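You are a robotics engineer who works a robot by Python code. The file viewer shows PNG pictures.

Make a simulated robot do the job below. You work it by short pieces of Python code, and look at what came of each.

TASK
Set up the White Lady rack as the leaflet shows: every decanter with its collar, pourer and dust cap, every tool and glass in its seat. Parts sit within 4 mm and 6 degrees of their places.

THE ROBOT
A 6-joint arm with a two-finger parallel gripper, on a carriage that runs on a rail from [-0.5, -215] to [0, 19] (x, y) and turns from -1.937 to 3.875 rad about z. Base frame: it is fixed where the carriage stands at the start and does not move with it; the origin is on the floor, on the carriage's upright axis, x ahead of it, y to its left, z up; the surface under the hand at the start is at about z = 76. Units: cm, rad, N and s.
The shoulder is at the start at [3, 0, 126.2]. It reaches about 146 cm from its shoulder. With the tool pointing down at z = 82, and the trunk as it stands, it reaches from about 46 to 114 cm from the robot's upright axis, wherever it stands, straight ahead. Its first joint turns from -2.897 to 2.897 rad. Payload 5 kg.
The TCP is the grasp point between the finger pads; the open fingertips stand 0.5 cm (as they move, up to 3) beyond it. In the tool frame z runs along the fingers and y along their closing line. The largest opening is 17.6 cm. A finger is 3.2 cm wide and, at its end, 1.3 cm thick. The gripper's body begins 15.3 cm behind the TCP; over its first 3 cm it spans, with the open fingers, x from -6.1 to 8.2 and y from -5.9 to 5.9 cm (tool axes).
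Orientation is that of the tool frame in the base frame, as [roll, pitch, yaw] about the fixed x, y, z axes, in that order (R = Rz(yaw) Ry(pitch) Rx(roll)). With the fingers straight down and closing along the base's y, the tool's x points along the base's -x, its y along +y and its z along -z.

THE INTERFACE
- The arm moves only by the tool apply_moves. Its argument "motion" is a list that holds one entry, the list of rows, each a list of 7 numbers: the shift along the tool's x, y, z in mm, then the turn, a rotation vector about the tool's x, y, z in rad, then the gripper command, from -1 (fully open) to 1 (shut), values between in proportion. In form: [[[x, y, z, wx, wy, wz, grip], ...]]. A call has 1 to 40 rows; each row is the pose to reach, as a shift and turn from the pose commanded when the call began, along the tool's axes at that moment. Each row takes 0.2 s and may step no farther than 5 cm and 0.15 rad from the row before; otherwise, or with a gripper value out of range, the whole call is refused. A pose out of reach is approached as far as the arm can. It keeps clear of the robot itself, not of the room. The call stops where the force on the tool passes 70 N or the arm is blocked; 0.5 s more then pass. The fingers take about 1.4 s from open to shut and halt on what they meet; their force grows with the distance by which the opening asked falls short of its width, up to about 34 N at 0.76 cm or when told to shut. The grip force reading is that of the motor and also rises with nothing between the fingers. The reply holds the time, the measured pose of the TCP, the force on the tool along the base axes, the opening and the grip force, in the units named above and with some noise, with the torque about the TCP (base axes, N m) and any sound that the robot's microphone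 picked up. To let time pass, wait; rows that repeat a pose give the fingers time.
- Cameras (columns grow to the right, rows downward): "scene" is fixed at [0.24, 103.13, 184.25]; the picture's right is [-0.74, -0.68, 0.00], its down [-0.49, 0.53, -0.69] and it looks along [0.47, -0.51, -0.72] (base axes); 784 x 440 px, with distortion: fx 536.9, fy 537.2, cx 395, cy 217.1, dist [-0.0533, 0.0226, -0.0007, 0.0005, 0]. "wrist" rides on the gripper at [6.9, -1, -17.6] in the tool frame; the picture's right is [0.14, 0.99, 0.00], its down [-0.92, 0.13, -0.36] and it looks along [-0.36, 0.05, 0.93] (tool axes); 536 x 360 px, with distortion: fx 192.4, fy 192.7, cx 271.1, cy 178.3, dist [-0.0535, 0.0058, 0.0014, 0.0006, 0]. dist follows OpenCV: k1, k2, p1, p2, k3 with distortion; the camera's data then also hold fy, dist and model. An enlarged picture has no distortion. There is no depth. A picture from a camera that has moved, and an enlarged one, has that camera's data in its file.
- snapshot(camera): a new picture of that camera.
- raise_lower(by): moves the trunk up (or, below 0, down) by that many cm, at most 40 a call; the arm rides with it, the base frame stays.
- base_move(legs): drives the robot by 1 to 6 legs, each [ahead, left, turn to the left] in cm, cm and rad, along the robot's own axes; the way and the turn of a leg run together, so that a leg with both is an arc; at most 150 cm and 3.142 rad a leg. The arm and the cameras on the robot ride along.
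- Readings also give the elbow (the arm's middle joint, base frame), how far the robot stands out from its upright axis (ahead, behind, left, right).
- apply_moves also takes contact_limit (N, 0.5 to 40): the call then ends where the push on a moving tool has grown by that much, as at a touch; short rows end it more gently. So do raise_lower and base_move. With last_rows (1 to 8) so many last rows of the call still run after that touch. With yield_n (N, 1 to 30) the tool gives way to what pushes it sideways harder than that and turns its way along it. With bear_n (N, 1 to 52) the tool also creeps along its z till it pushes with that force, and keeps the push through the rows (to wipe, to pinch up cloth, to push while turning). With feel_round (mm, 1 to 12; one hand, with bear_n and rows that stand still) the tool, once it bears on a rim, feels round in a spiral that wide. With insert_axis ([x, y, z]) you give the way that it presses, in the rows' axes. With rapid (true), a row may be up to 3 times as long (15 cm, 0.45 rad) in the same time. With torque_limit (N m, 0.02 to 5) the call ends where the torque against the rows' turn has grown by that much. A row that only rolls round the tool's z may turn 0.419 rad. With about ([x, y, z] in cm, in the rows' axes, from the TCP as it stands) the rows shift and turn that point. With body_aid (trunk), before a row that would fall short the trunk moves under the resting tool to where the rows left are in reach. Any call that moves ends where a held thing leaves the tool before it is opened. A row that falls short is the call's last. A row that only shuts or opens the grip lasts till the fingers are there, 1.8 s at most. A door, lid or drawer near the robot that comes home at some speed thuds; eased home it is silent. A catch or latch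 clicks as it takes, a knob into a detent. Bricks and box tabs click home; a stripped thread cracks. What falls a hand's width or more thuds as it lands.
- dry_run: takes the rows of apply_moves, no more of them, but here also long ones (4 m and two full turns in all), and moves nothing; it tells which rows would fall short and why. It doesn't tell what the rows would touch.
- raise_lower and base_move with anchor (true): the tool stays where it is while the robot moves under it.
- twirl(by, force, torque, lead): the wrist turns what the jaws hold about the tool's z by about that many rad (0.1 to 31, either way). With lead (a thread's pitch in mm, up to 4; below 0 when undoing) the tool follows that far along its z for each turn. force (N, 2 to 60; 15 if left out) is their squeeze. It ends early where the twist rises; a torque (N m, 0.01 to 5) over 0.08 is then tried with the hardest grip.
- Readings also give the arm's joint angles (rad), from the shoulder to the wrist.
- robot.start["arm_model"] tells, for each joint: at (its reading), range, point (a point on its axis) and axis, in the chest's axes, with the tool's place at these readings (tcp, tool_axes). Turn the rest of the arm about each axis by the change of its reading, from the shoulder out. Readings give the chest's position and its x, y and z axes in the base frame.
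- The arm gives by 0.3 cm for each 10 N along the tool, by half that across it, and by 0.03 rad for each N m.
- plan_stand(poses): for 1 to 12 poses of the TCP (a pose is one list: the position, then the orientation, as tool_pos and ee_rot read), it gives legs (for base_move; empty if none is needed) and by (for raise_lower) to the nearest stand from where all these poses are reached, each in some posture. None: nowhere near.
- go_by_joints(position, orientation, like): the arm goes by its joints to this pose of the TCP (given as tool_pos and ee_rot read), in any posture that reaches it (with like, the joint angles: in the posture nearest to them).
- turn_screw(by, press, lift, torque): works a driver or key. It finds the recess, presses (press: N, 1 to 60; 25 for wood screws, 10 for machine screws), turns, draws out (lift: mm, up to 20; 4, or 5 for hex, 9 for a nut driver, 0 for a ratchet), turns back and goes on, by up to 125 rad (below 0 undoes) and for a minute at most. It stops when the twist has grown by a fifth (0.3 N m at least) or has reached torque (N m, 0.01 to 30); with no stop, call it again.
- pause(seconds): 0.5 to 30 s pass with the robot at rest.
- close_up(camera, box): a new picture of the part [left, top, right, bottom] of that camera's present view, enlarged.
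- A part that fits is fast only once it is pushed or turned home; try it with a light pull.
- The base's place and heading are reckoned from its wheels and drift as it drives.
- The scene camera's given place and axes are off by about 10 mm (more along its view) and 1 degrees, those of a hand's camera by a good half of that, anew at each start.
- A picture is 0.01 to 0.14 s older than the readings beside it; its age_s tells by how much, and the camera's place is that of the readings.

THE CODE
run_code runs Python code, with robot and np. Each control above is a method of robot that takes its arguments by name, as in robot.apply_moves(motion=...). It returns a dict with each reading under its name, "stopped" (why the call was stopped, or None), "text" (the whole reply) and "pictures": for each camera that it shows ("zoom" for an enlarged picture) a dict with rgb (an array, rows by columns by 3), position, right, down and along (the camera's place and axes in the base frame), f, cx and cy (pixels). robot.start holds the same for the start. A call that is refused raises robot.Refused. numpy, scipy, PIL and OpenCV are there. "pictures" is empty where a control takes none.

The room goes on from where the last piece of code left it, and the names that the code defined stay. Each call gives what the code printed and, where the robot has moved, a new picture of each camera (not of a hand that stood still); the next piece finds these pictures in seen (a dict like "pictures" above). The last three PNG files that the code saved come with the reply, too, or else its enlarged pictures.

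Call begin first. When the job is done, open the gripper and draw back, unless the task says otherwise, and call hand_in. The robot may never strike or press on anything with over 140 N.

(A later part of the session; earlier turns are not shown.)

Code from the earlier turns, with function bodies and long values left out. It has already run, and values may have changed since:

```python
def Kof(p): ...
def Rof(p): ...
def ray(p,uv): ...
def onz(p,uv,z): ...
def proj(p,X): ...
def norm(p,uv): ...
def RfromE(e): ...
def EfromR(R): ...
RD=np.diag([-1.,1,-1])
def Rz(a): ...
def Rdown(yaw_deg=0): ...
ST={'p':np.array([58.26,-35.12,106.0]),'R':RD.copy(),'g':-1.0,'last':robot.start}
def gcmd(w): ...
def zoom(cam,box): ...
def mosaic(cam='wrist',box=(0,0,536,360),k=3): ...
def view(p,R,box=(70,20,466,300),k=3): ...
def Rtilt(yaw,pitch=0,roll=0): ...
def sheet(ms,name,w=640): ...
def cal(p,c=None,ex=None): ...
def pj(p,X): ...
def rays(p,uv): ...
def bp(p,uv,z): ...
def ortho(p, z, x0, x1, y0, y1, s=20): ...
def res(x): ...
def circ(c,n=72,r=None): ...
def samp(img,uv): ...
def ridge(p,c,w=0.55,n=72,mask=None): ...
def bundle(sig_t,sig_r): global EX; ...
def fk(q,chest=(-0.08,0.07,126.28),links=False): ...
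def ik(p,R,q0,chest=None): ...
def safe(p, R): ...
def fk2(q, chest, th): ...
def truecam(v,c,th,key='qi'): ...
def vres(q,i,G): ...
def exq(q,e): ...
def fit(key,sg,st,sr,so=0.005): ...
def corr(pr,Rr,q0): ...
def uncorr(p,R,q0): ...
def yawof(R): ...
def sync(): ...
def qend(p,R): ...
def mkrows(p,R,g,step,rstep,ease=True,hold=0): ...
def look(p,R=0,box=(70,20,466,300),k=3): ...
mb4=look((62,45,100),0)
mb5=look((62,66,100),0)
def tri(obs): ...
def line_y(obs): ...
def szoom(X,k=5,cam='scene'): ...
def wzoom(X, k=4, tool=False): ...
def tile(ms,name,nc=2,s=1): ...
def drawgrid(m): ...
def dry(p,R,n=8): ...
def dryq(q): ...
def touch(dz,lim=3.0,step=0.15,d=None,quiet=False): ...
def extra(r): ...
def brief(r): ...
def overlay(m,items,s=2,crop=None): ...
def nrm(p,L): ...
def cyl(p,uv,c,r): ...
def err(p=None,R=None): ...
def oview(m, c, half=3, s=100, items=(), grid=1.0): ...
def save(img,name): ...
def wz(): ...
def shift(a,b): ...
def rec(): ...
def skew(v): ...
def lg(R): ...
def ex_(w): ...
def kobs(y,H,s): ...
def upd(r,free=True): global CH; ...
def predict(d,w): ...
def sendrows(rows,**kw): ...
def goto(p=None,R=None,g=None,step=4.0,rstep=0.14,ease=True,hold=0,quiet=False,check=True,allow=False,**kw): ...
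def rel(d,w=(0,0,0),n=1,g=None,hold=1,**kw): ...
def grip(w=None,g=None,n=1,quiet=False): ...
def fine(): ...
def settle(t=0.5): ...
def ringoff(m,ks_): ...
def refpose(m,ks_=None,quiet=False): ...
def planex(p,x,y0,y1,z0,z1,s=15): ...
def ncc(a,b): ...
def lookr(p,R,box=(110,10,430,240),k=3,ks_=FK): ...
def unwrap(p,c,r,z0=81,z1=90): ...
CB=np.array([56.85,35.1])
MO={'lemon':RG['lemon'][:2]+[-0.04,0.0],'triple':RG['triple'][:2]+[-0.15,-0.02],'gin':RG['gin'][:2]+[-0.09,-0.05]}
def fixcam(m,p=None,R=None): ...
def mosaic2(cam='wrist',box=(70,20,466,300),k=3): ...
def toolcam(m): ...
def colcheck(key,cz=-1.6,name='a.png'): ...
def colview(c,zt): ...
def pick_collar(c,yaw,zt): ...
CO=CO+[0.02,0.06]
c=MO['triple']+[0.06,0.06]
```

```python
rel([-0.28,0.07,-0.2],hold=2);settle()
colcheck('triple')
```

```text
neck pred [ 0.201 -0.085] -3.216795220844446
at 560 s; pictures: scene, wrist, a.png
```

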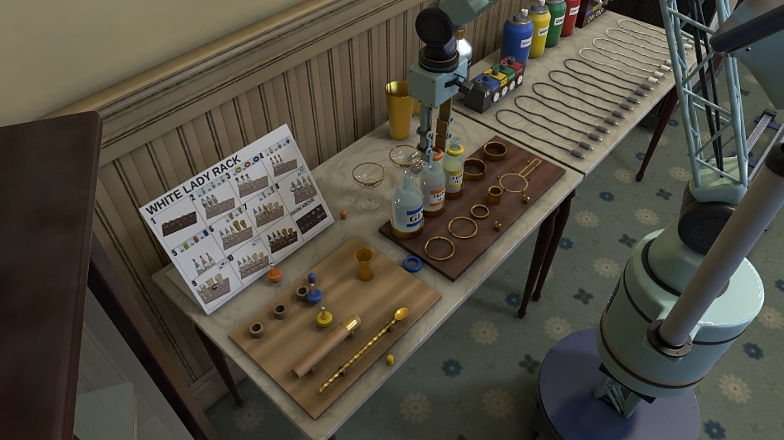

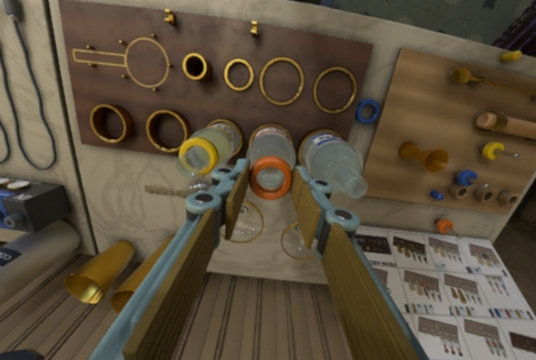

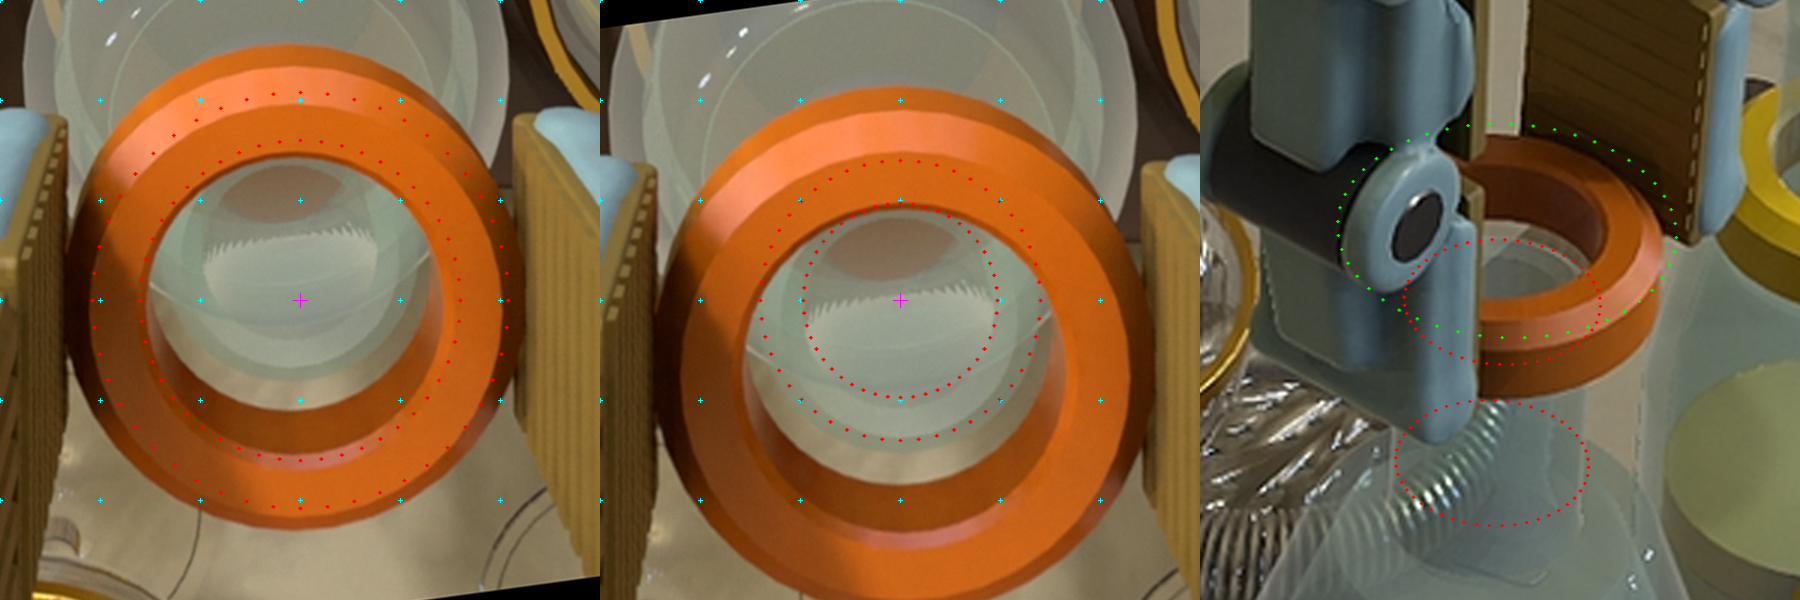

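```python
def seat_collar(key):
    r=touch(1.5,lim=2.0,step=0.1)
    if not r['stopped']: r=touch(3.3,lim=2.5,step=0.12)
    print(brief(settle()))
    if ST['p'][2]<96.45:
        grip(5.2,quiet=True);grip(6.2,quiet=True)
        goto((*MO[key],104),0,step=1.5,quiet=True)
    s=szoom((*MO[key],95),6);save(s['rgb'],'b.png')
rel([-0.03,0,0]);seat_collar('triple')
```

```text
t=564.0 p=[65.55 17.03 98.69] yaw=0.2 zax=[ 0.001 -0.001 -1.   ] F=[ 0.4 -0.1  0.2] T=[0.   0.04 0.01] w=4.80 gf=19.1
t=569.3 p=[65.57 17.06 96.1 ] yaw=0.2 zax=[ 0.001 -0.001 -1.   ] F=[0.  0.9 0.7] T=[-0.01 -0.02  0.03] w=4.80 gf=19.2 STOP:stopped in row 24: the force on the tool changed by as much as was asked; t
t=569.8 p=[65.57 17.06 96.1 ] yaw=0.2 zax=[ 0.001 -0.001 -1.   ] F=[-0.02 -0.11  0.05] T=[-0.01  0.02  0.02] w=4.80 gf=19.6
at 573 s; pictures: scene, wrist, b.png
```

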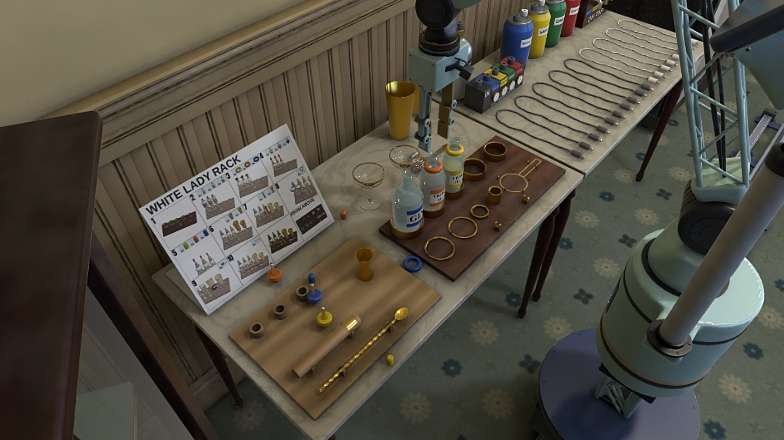

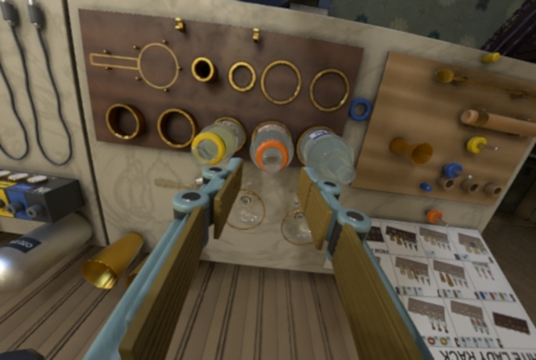

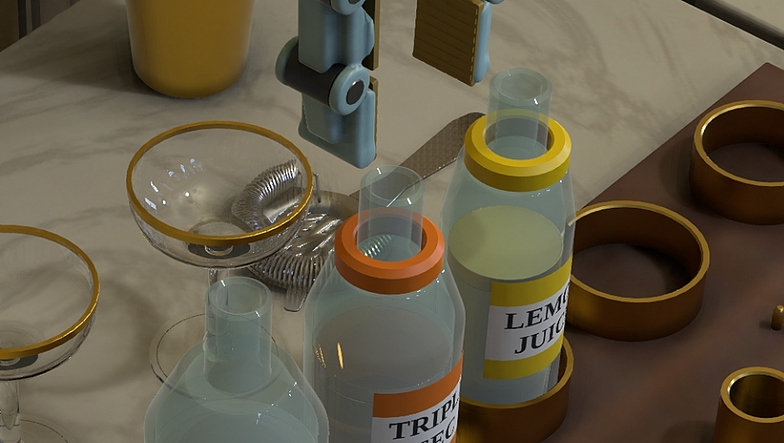

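```python
goto((65,34,105),0,quiet=True);goto((59,40,101),-90,g=gcmd(5.8),quiet=True);goto((*CB,90),-90,quiet=True);goto((*CB,82.4),-90,step=1.5,contact_limit=4,quiet=True);fine();settle()
colview(CB,77.85)
```

```text
fine e [ 0.032  0.02  -0.004] w [-1.344 -0.542  1.   ] sd [0.037 0.037 0.046]
at 586 s; pictures: scene, wrist, a.png
```

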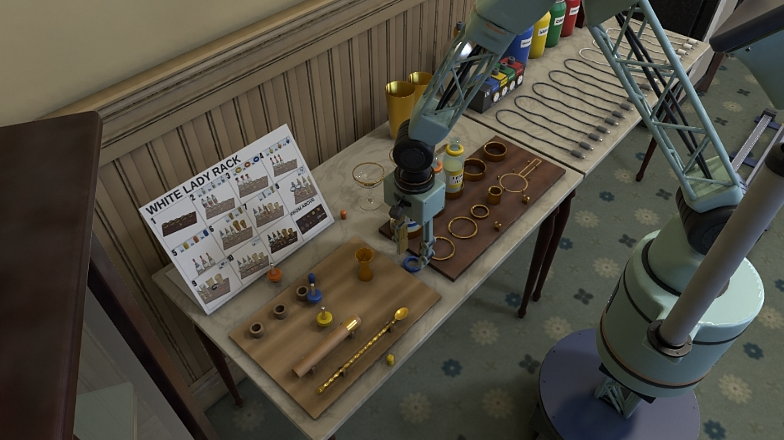

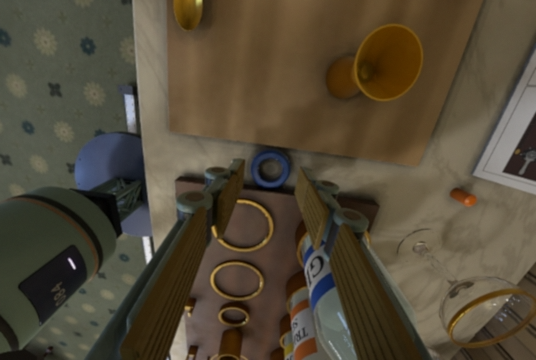

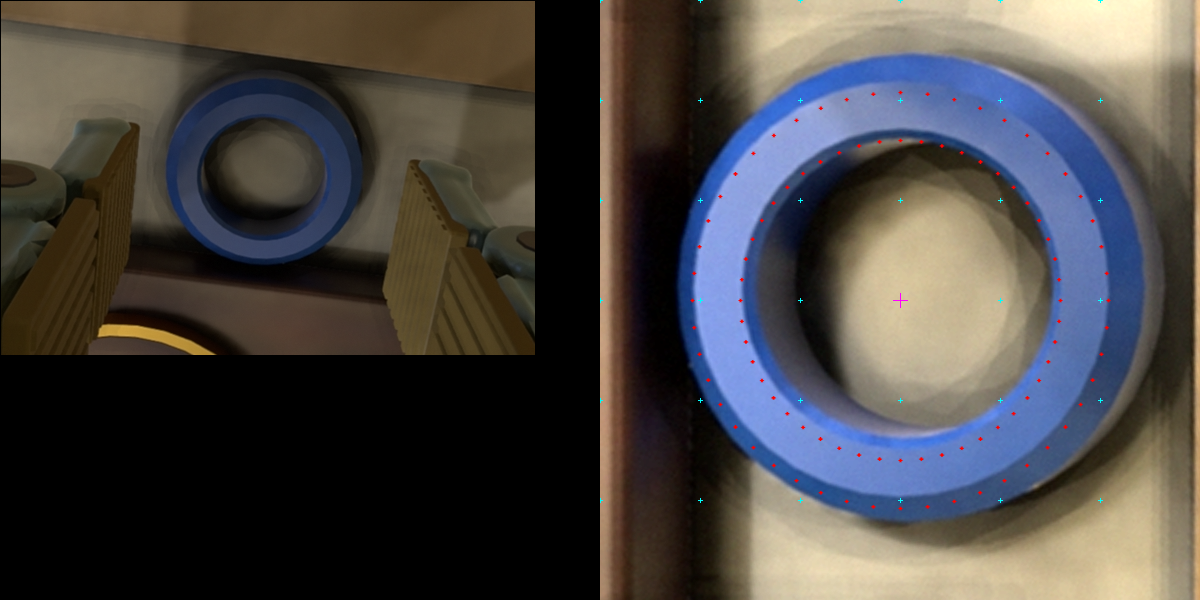

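```python
CB=CB+[-0.08,0.02]
pick_collar(CB,-90,79.4)
goto((*CB,90),-90,quiet=True);goto((59,40,101),-90,quiet=True);goto((65,35,104),0,quiet=True)
c=MO['gin']+[-0.05,0.1]
goto((*c,104),0,quiet=True);goto((*c,100.4),0,step=1.5,quiet=True);fine();settle()
colcheck('gin')
```

```text
t=589.8 p=[56.73 35.14 79.37] yaw=-90.1 zax=[-0.001  0.001 -1.   ] F=[-0.3  0.7  0.5] T=[-0.01 -0.03 -0.01] w=5.80 gf=0.1 STOP:stopped in row 10: the force on the tool changed by as much as was asked; t
t=592.6 p=[56.88 35.2  79.48] yaw=-90.0 zax=[-0.001  0.001 -1.   ] F=[-0.16  0.06  0.24] T=[-0.01  0.    0.02] w=4.72 gf=16.4
fine e [ 0.041 -0.017 -0.008] w [-1.072  0.536  1.693] sd [0.034 0.034 0.044]
neck pred [ 0.091 -0.117] -3.4080249331956765
at 605 s; pictures: scene, wrist, a.png
```

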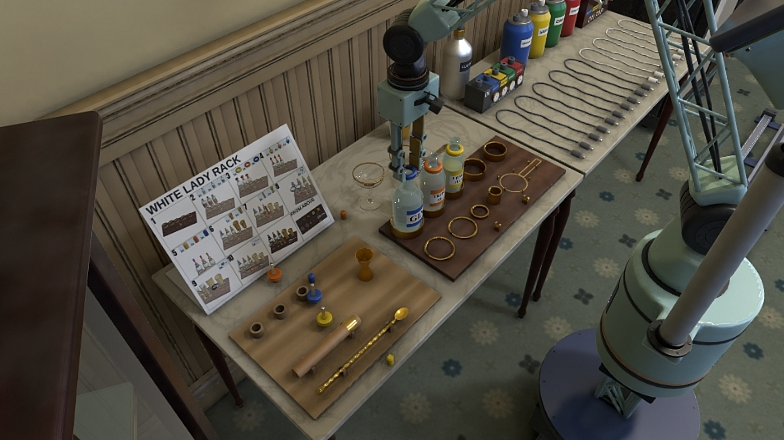

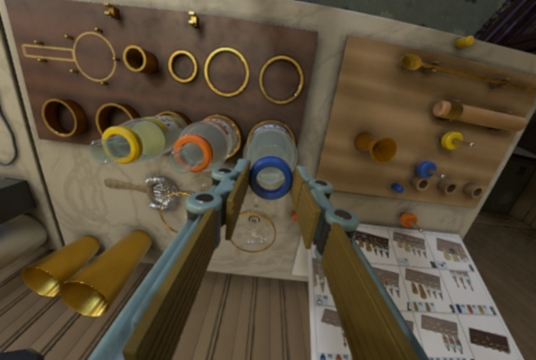

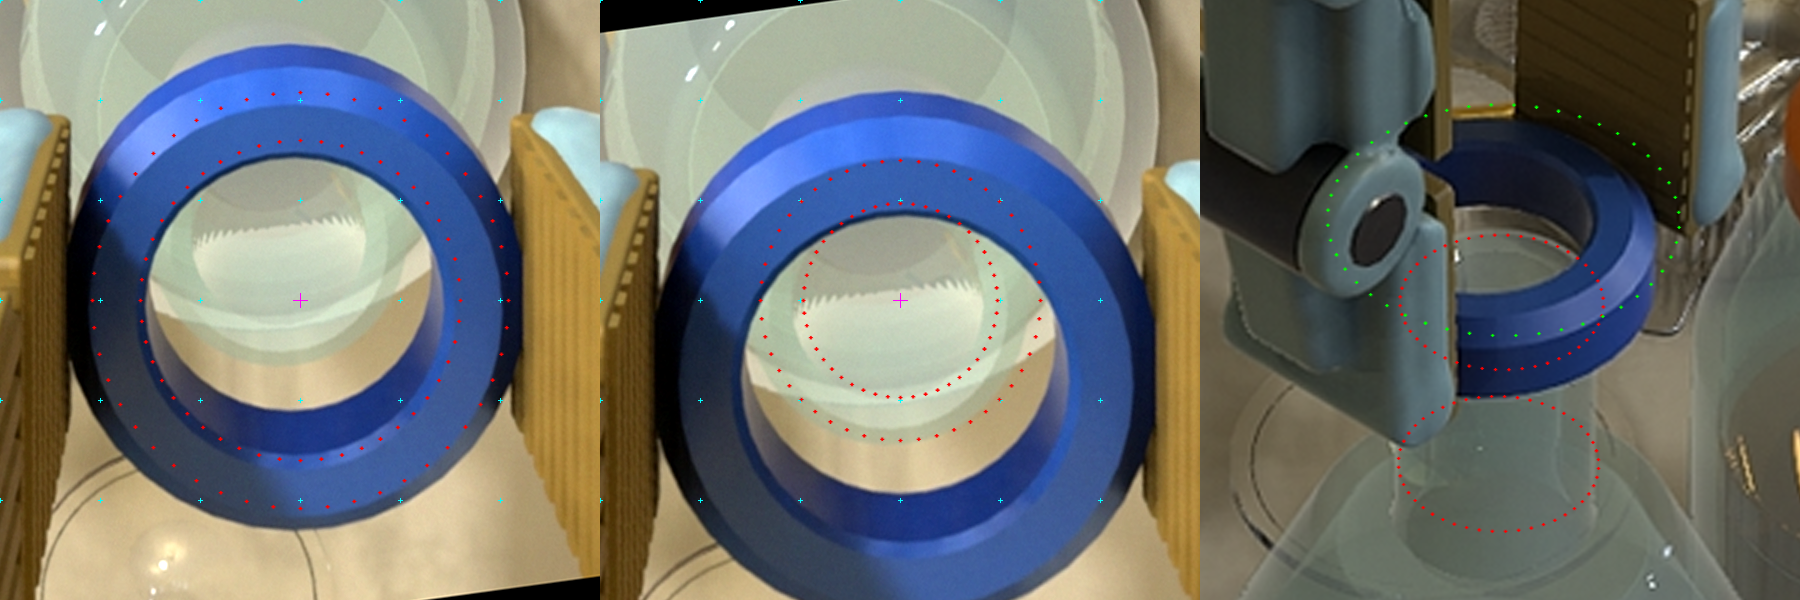

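```python
rel([-0.12,-0.11,-0.2],hold=2);settle()
colcheck('gin')
seat_collar('gin')
```

```text
neck pred [ 0.141 -0.012] -3.1952665976652384
t=609.2 p=[65.71 26.81 98.63] yaw=0.3 zax=[-0.001  0.    -1.   ] F=[-0.4 -0.3 -0.3] T=[ 0.03 -0.02 -0.03] w=4.72 gf=16.0
t=614.5 p=[65.71 26.88 96.11] yaw=0.2 zax=[-0.001  0.    -1.   ] F=[ 0.   0.1 -0.1] T=[0.01 0.   0.02] w=4.72 gf=15.6 STOP:stopped in row 24: the force on the tool changed by as much as was asked; t
t=615.0 p=[65.72 26.88 96.11] yaw=0.2 zax=[-0.001  0.    -1.   ] F=[-0.03 -0.01  0.32] T=[-0.02 -0.01  0.04] w=4.72 gf=16.2
at 618 s; pictures: scene, wrist, a.png, b.png
```

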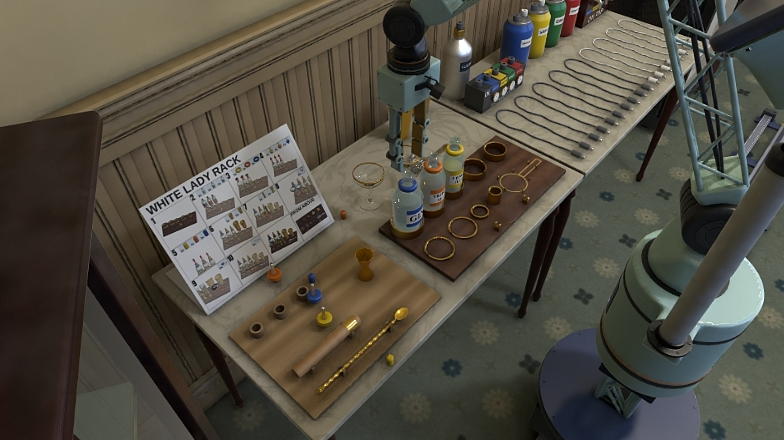

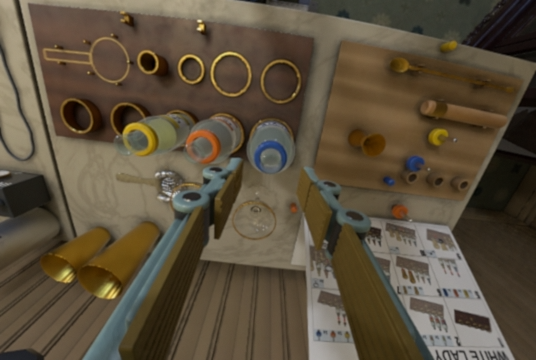

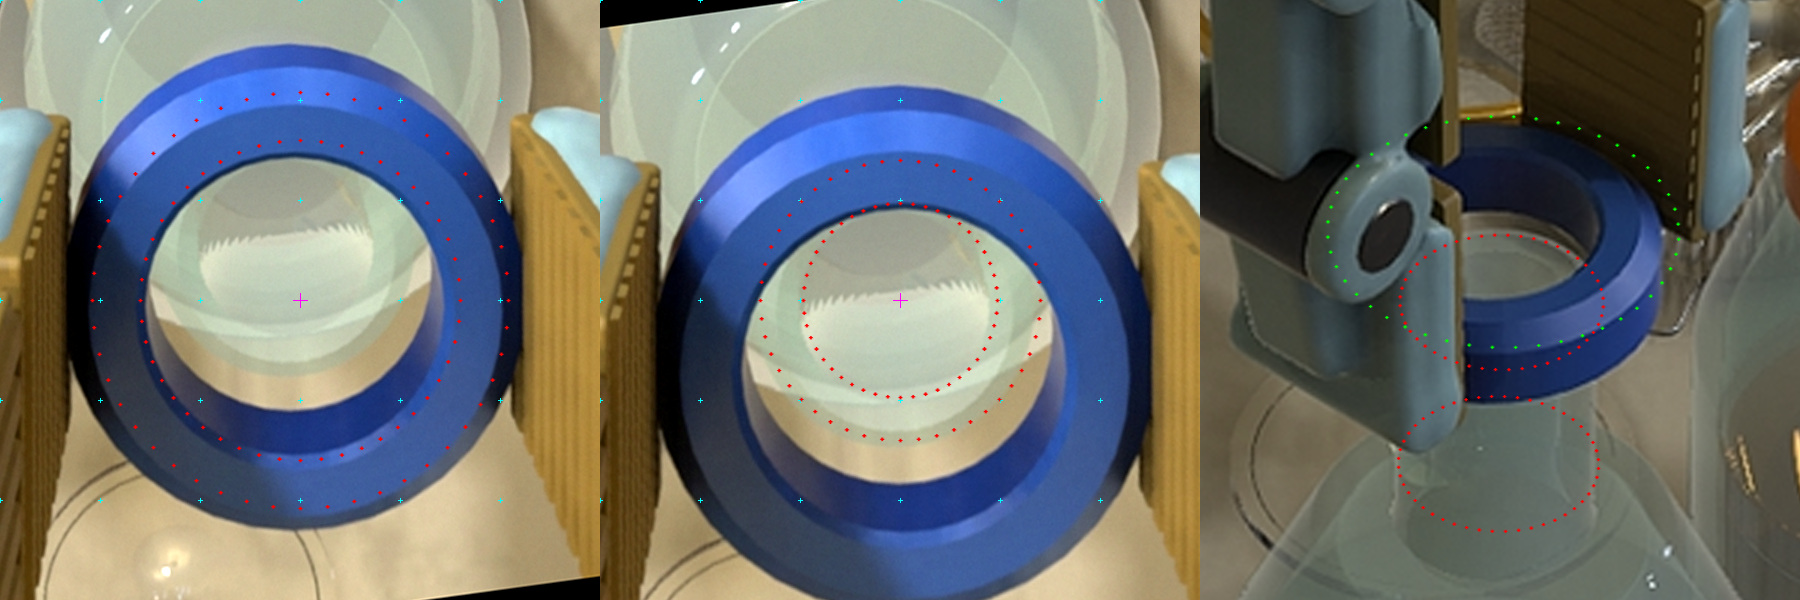

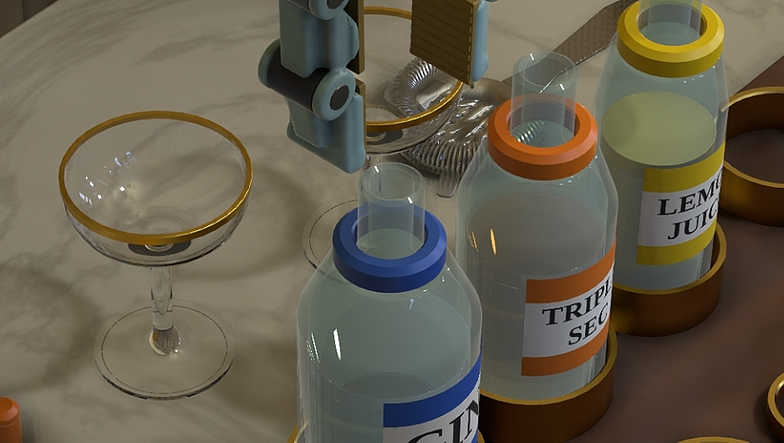

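```python
PY=np.array([59.85,62.75]);PB=np.array([66.45,59.99]);PO=np.array([79.32,62.07])
s1=szoom((63,61,81),6);s2=szoom((*PO,80),6)
save(np.hstack([overlay(s1,[],2.5)[100:1000,500:1500],overlay(s2,[],2.5)[100:1000,700:1300]]),'a.png')
goto((64,45,103),0,g=gcmd(9),quiet=True)
p1=look((56,60,93),Rtilt(0,-25,0),(190,80,370,200),3)
p2=look((66,62,93),0,(160,70,390,250),4)
save(overlay(p1,[],3),'b.png');save(overlay(p2,[],1.8),'c.png')
```

```text
t=622.8 p=[55.99 60.11 93.14] yaw=0.1 zax=[ 0.42   0.    -0.907] F=[-0.46  0.12 -0.12] T=[-0.02  0.01  0.01] w=8.94 gf=0.0
t=625.0 p=[66.05 61.94 93.  ] yaw=0.1 zax=[ 0.001  0.001 -1.   ] F=[ 0.21  0.14 -0.16] T=[ 0.   -0.04  0.  ] w=8.94 gf=0.0
at 625 s; pictures: scene, wrist, a.png, b.png, c.png
```

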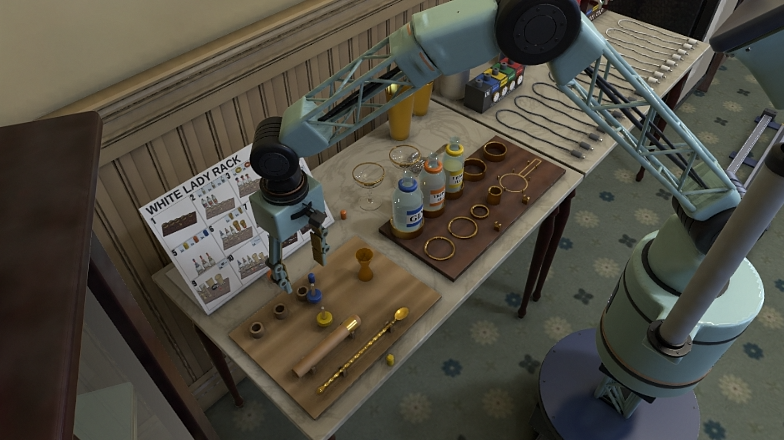

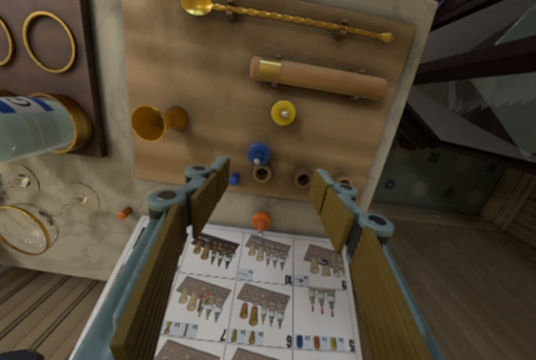

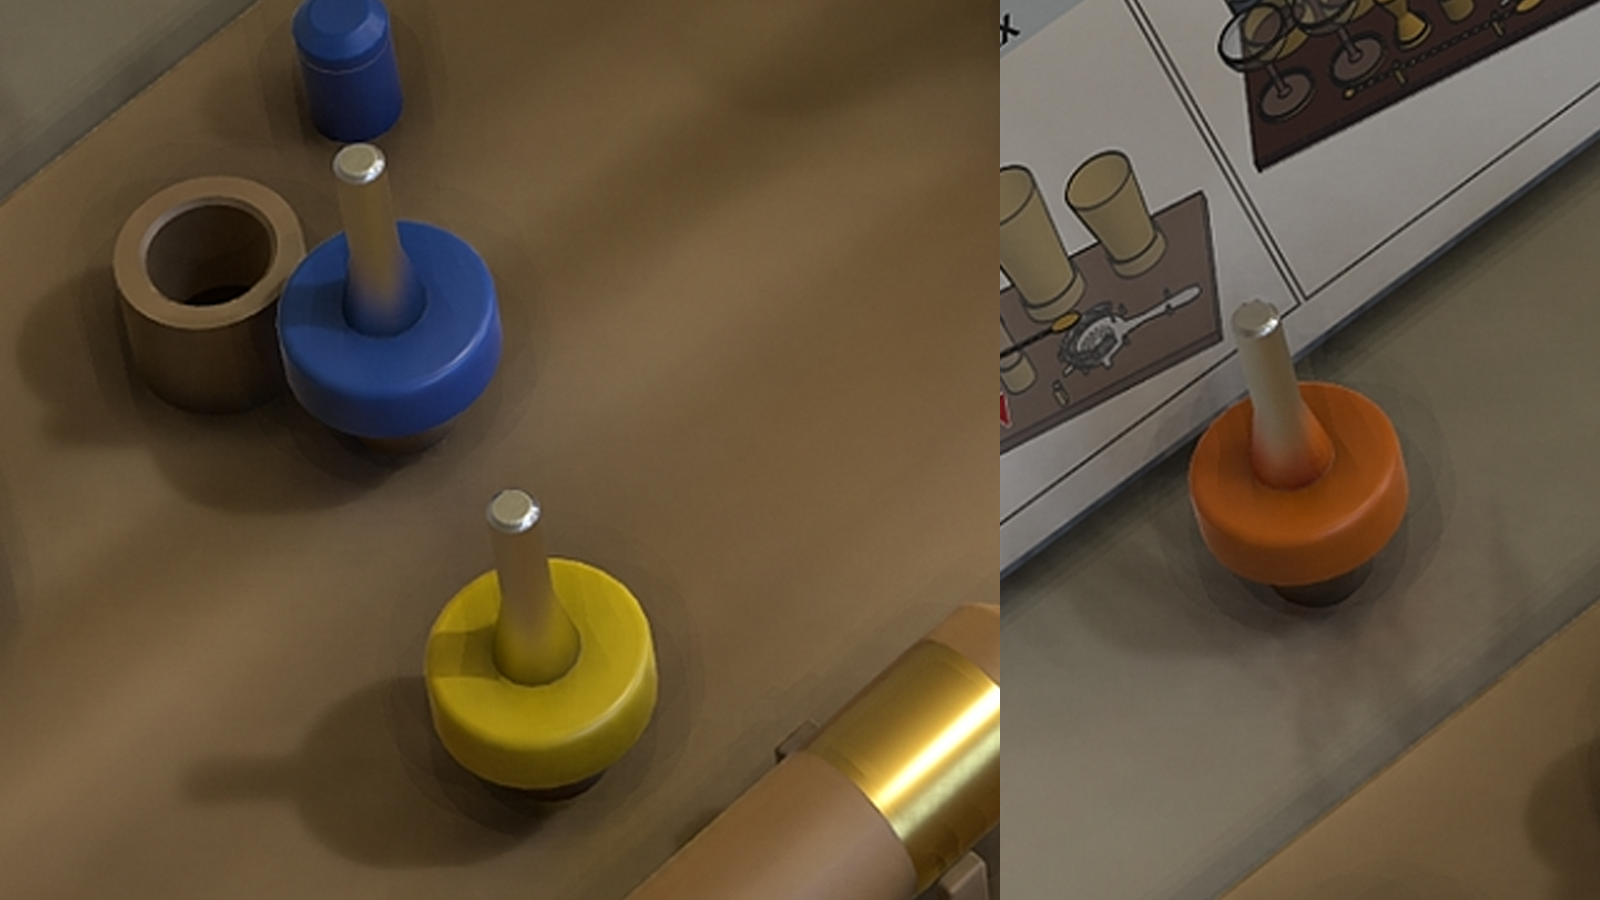

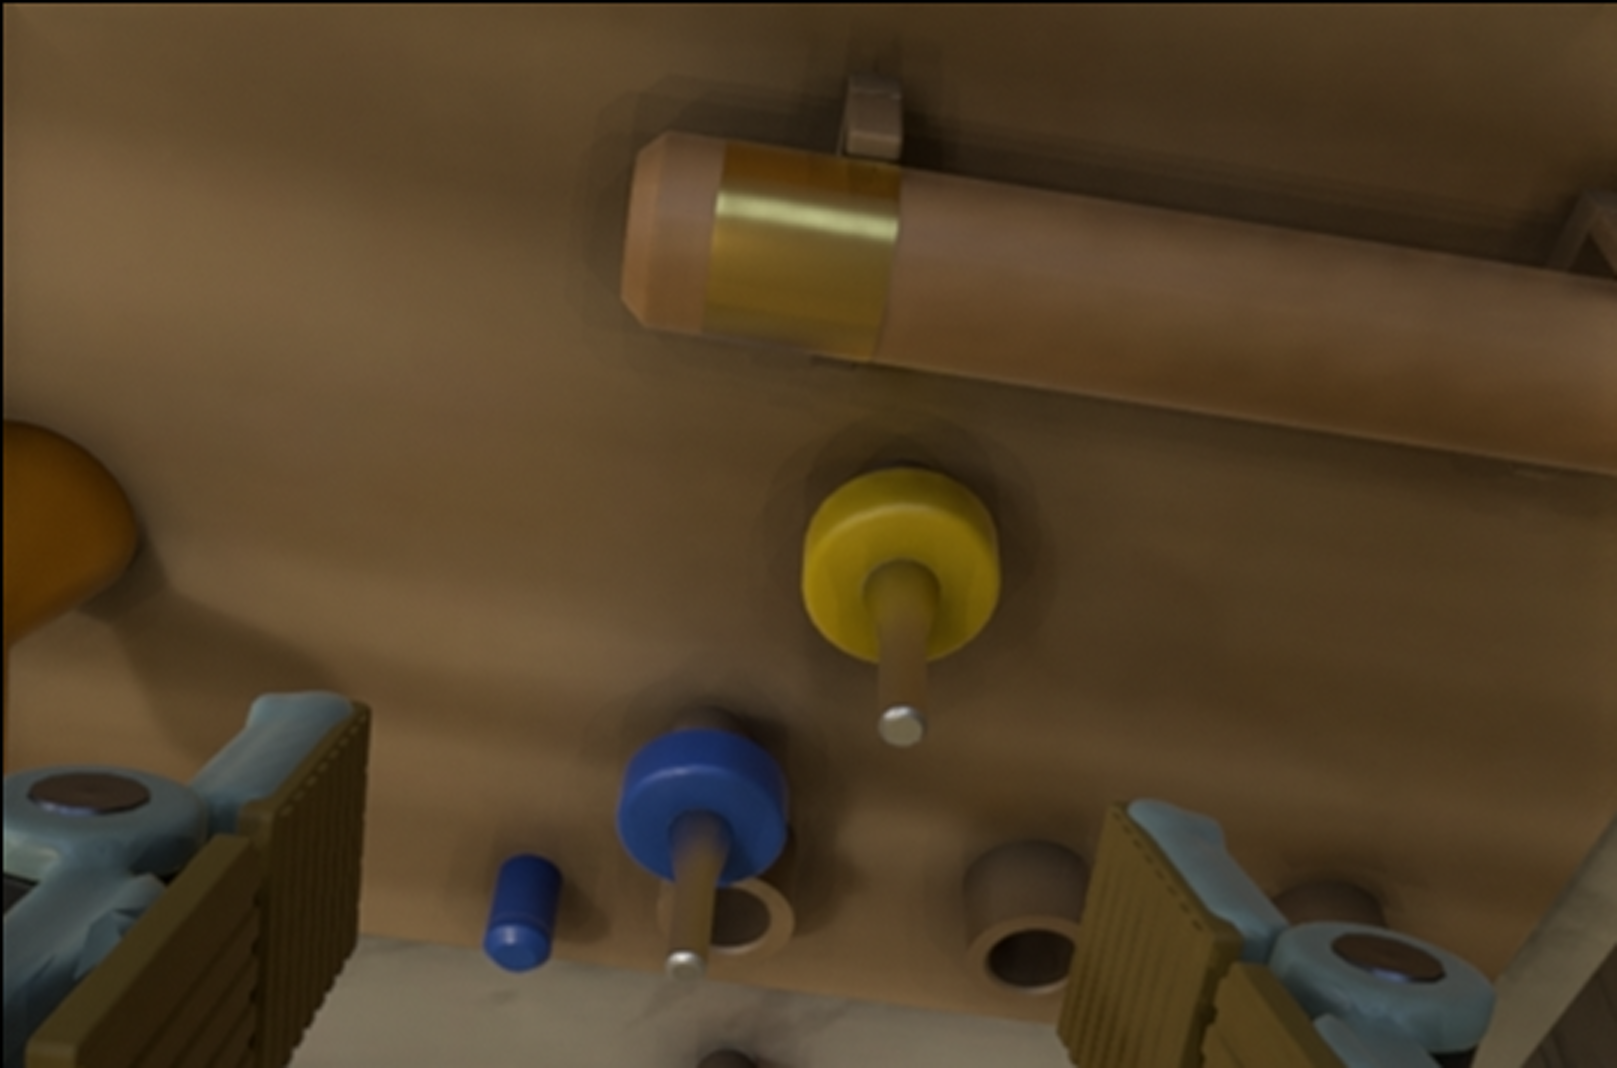

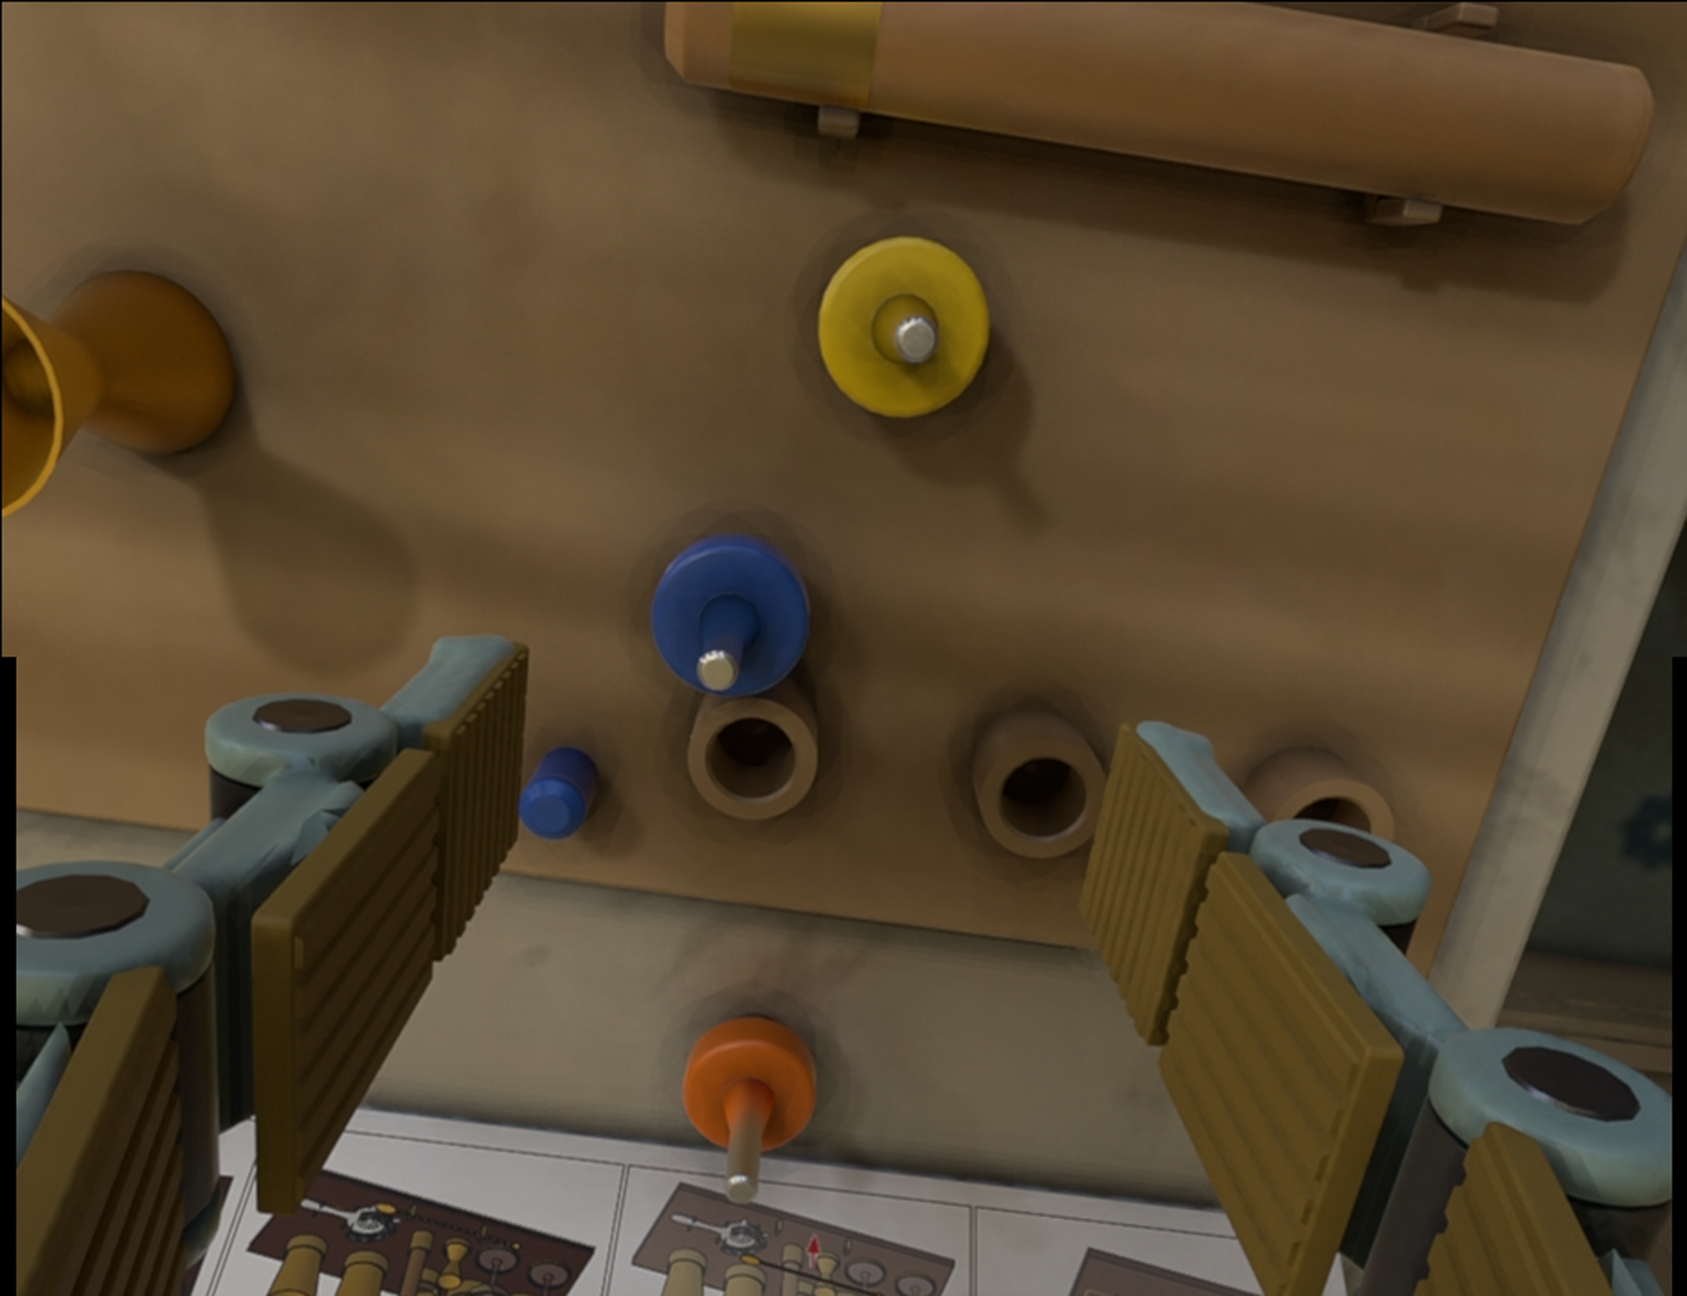

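```python
f=lambda u,s:(np.array(u)+0.5)/s-0.5
for k,a,b,c,sx in [('Y tip',(903,726),(915,339),(513+500,511+100),s1),('Y fl',(901,588),(905,329),(537+500,648+100),s1),('B tip',(684,965),(716,670),(359+500,164+100),s1),('B fl',(701,830),(729,622),(385+500,301+100),s1)]:
    print(k,tri([(p1,f(a,3)),(p2,f(b,1.8))]),tri([(p1,f(a,3)),(p2,f(b,1.8)),(sx,f(c,2.5))]))
print('O tip',tri([(p2,f((740,1189),1.8)),(s2,f((1257-1000+700,321+100),2.5))]))
print('O fl',tri([(p2,f((748,1096),1.8)),(s2,f((1292-1000+700,455+100),2.5))]))
print('capB',tri([(p1,f((517,951),3)),(p2,f((552,813),1.8)),(s1,f((338+500,12+100),2.5))]))
def pourer(c,zb): return [[*c,zb,0.75],[*c,zb+0.3,0.9],[*c,zb+2.0,1.8],[*c,zb+3.2,1.8],[*c,zb+7.0,0.38]]
Xy=tri([(p1,f((903,726),3)),(p2,f((915,339),1.8)),(s1,f((1013,611),2.5))])[0];Xb=tri([(p1,f((684,965),3)),(p2,f((716,670),1.8)),(s1,f((859,264),2.5))])[0]
its=pourer(Xy[:2],Xy[2]-7)+pourer(Xb[:2],Xb[2]-7)
save(np.hstack([overlay(s1,its,2.5)[100:1000,700:1300],overlay(p1,its,4)[500:1400,700:1500]]),'a.png')
```

```text
Y tip (array([59.763, 62.899, 84.43 ]), [[-0.9, -0.1], [1.3, 0.0]]) (array([59.762, 62.885, 84.495]), [[-1.1, 0.7], [1.1, 0.0], [0.4, 1.1]])
Y fl (array([59.764, 62.95 , 80.66 ]), [[-0.4, -0.0], [0.6, 0.0]]) (array([59.739, 62.914, 80.83 ]), [[-0.9, 1.4], [0.0, -0.6], [0.2, 1.9]])
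B tip (array([66.413, 60.048, 84.353]), [[-0.5, -0.0], [0.7, 0.0]]) (array([66.409, 60.04 , 84.394]), [[-0.6, 0.5], [0.5, 0.2], [0.2, 1.0]])
B fl (array([66.389, 60.112, 80.674]), [[-0.7, -0.0], [1.0, 0.0]]) (array([66.349, 60.089, 80.817]), [[-1.1, 1.1], [0.4, -0.1], [0.1, 2.1]])
O tip (array([79.269, 62.015, 83.529]), [[0.2, -1.3], [-0.8, -1.1]])
O fl (array([79.18 , 62.038, 79.987]), [[-0.0, 0.6], [0.5, 0.5]])
capB (array([71.806, 56.384, 80.003]), [[-1.2, 1.2], [-0.5, -0.4], [-0.8, 2.8]])
at 625 s; pictures: a.png
```

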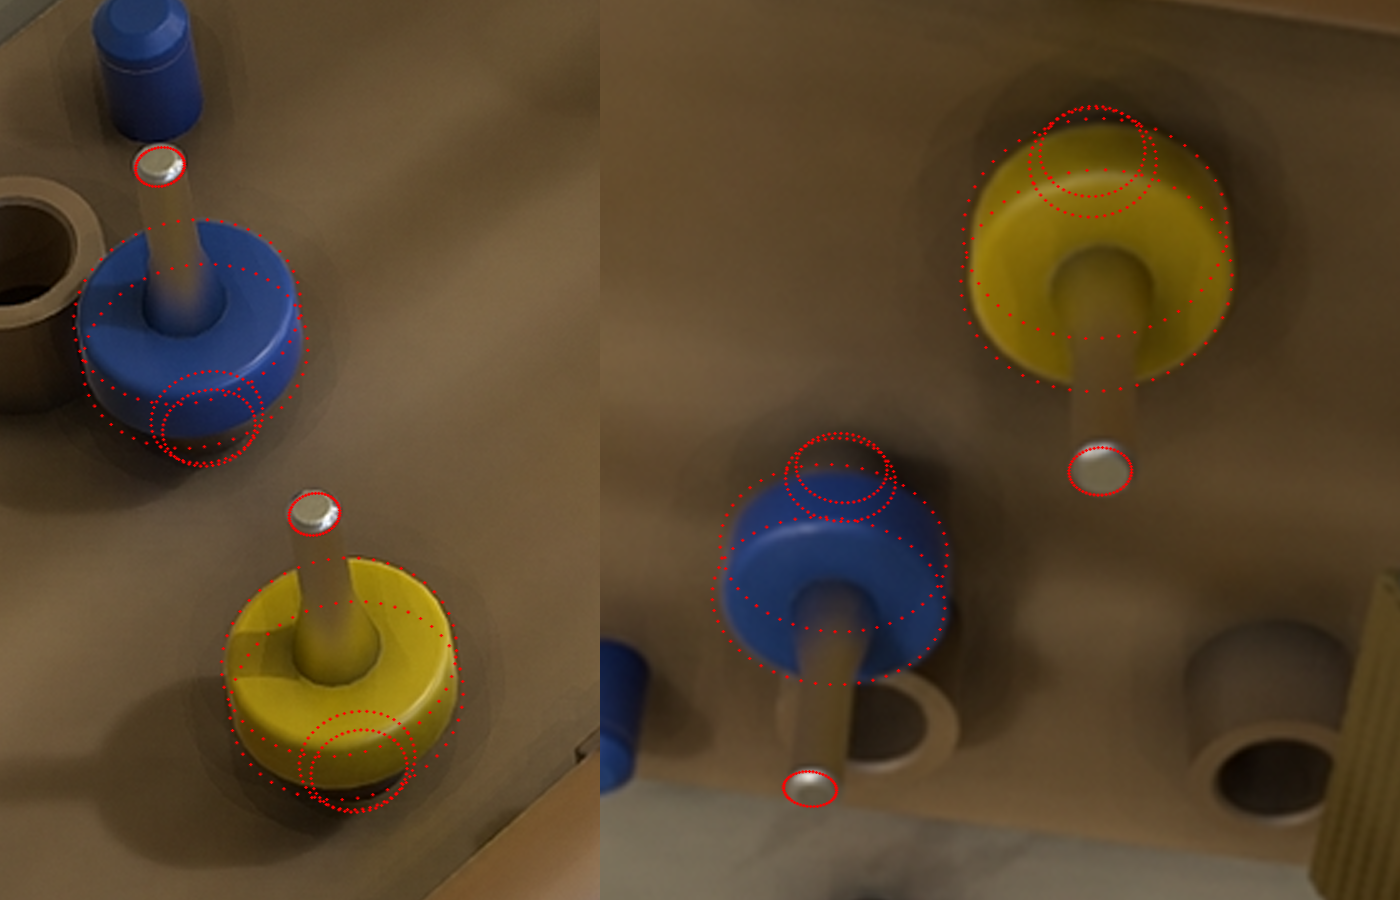

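```python
PY=np.array([59.76,62.92]);PB=np.array([66.39,60.08]);PO=np.array([79.23,62.03])
def pourview(c,zf,name='a.png',grid=None):
    m=wzoom((*c,zf+1),6);t=toolcam(m);A=RD@ST['R'].T;X=A@(np.array([*c,zf])-ST['p']);print('pred in tool',X)
    tile([oview(t,(0,0,X[2]),2.5,100,[[0,0,X[2],1.72],[0,0,X[2],0.68]]),oview(t,(0,0,X[2]+3.7),2.5,100,[[0,0,X[2]+3.7,0.38]])],name)
goto((*PY,93),0,g=gcmd(4.8),quiet=True);goto((*PY,85),0,step=2,quiet=True);fine();settle()
pourview(PY,80.75)
```

```text
fine e [-0.006 -0.003 -0.074] w [ 1.579 -2.284 -1.194] sd [0.035 0.034 0.043]
pred in tool [ 0.004  0.007 -4.324]
at 629 s; pictures: scene, wrist, a.png
```

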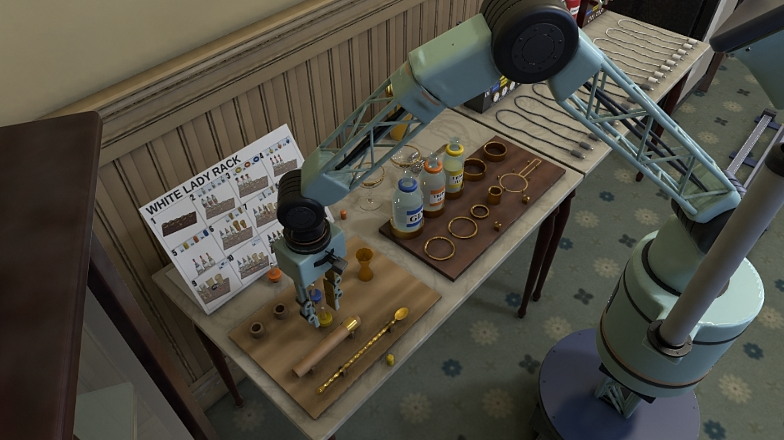

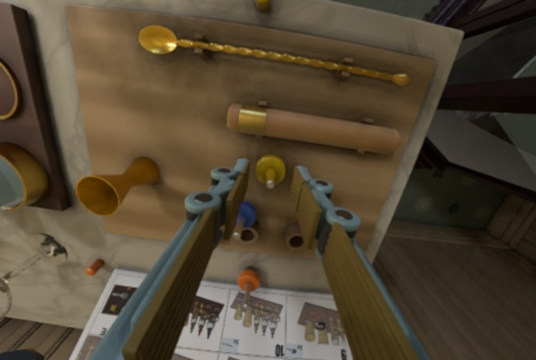

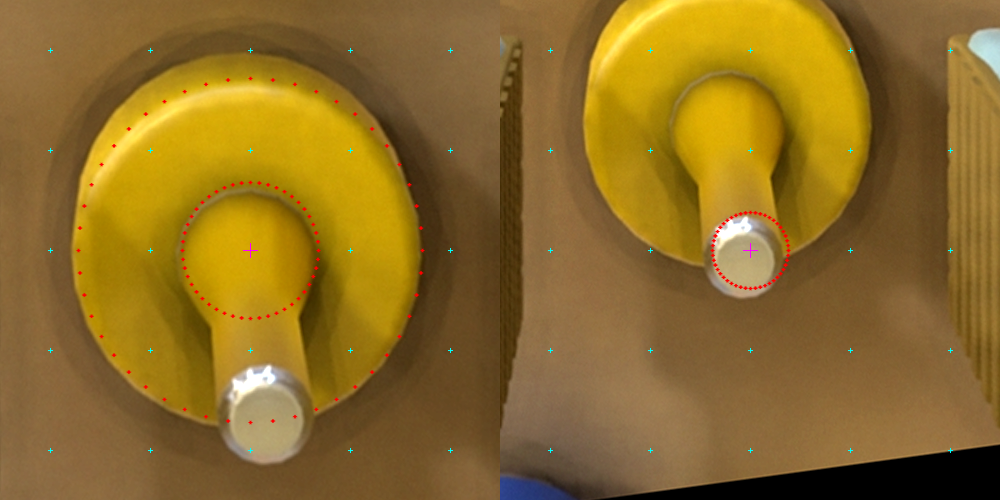

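```python
def close_slow(w0,w1,n=8):
    rows=[[0,0,0,0,0,0,gcmd(w)] for w in np.linspace(w0,w1,n)]
    r=sendrows(rows);r=settle();print(brief(r));return r
def held_pourer(name='a.png',zf=-1.3):
    m=wzoom((0,0,0.3),6,tool=True);t=toolcam(m)
    ims=[oview(t,(0,0,zf),2.5,100,[[0,0,zf,1.72],[0,0,zf,0.68]]),oview(t,(0,0,zf+3.7),2.5,100,[[0,0,zf+3.7,0.38]])]
    return ims
PY=PY+[0.05,0]
r=goto((*PY,82.05),step=0.6,contact_limit=3,quiet=True);assert not r['stopped'];settle()
i0=held_pourer()
grip(4.0,quiet=True);r=close_slow(3.7,2.9,3)
goto((*PY,86),step=1,quiet=True);settle()
tile(i0+held_pourer(),'a.png',4)
```

```text
t=633.7 p=[59.85 62.92 81.98] yaw=0.0 zax=[-0.002 -0.001 -1.   ] F=[0.04 0.24 0.28] T=[0.01 0.05 0.02] w=3.46 gf=16.5
at 636 s; pictures: scene, wrist, a.png
```

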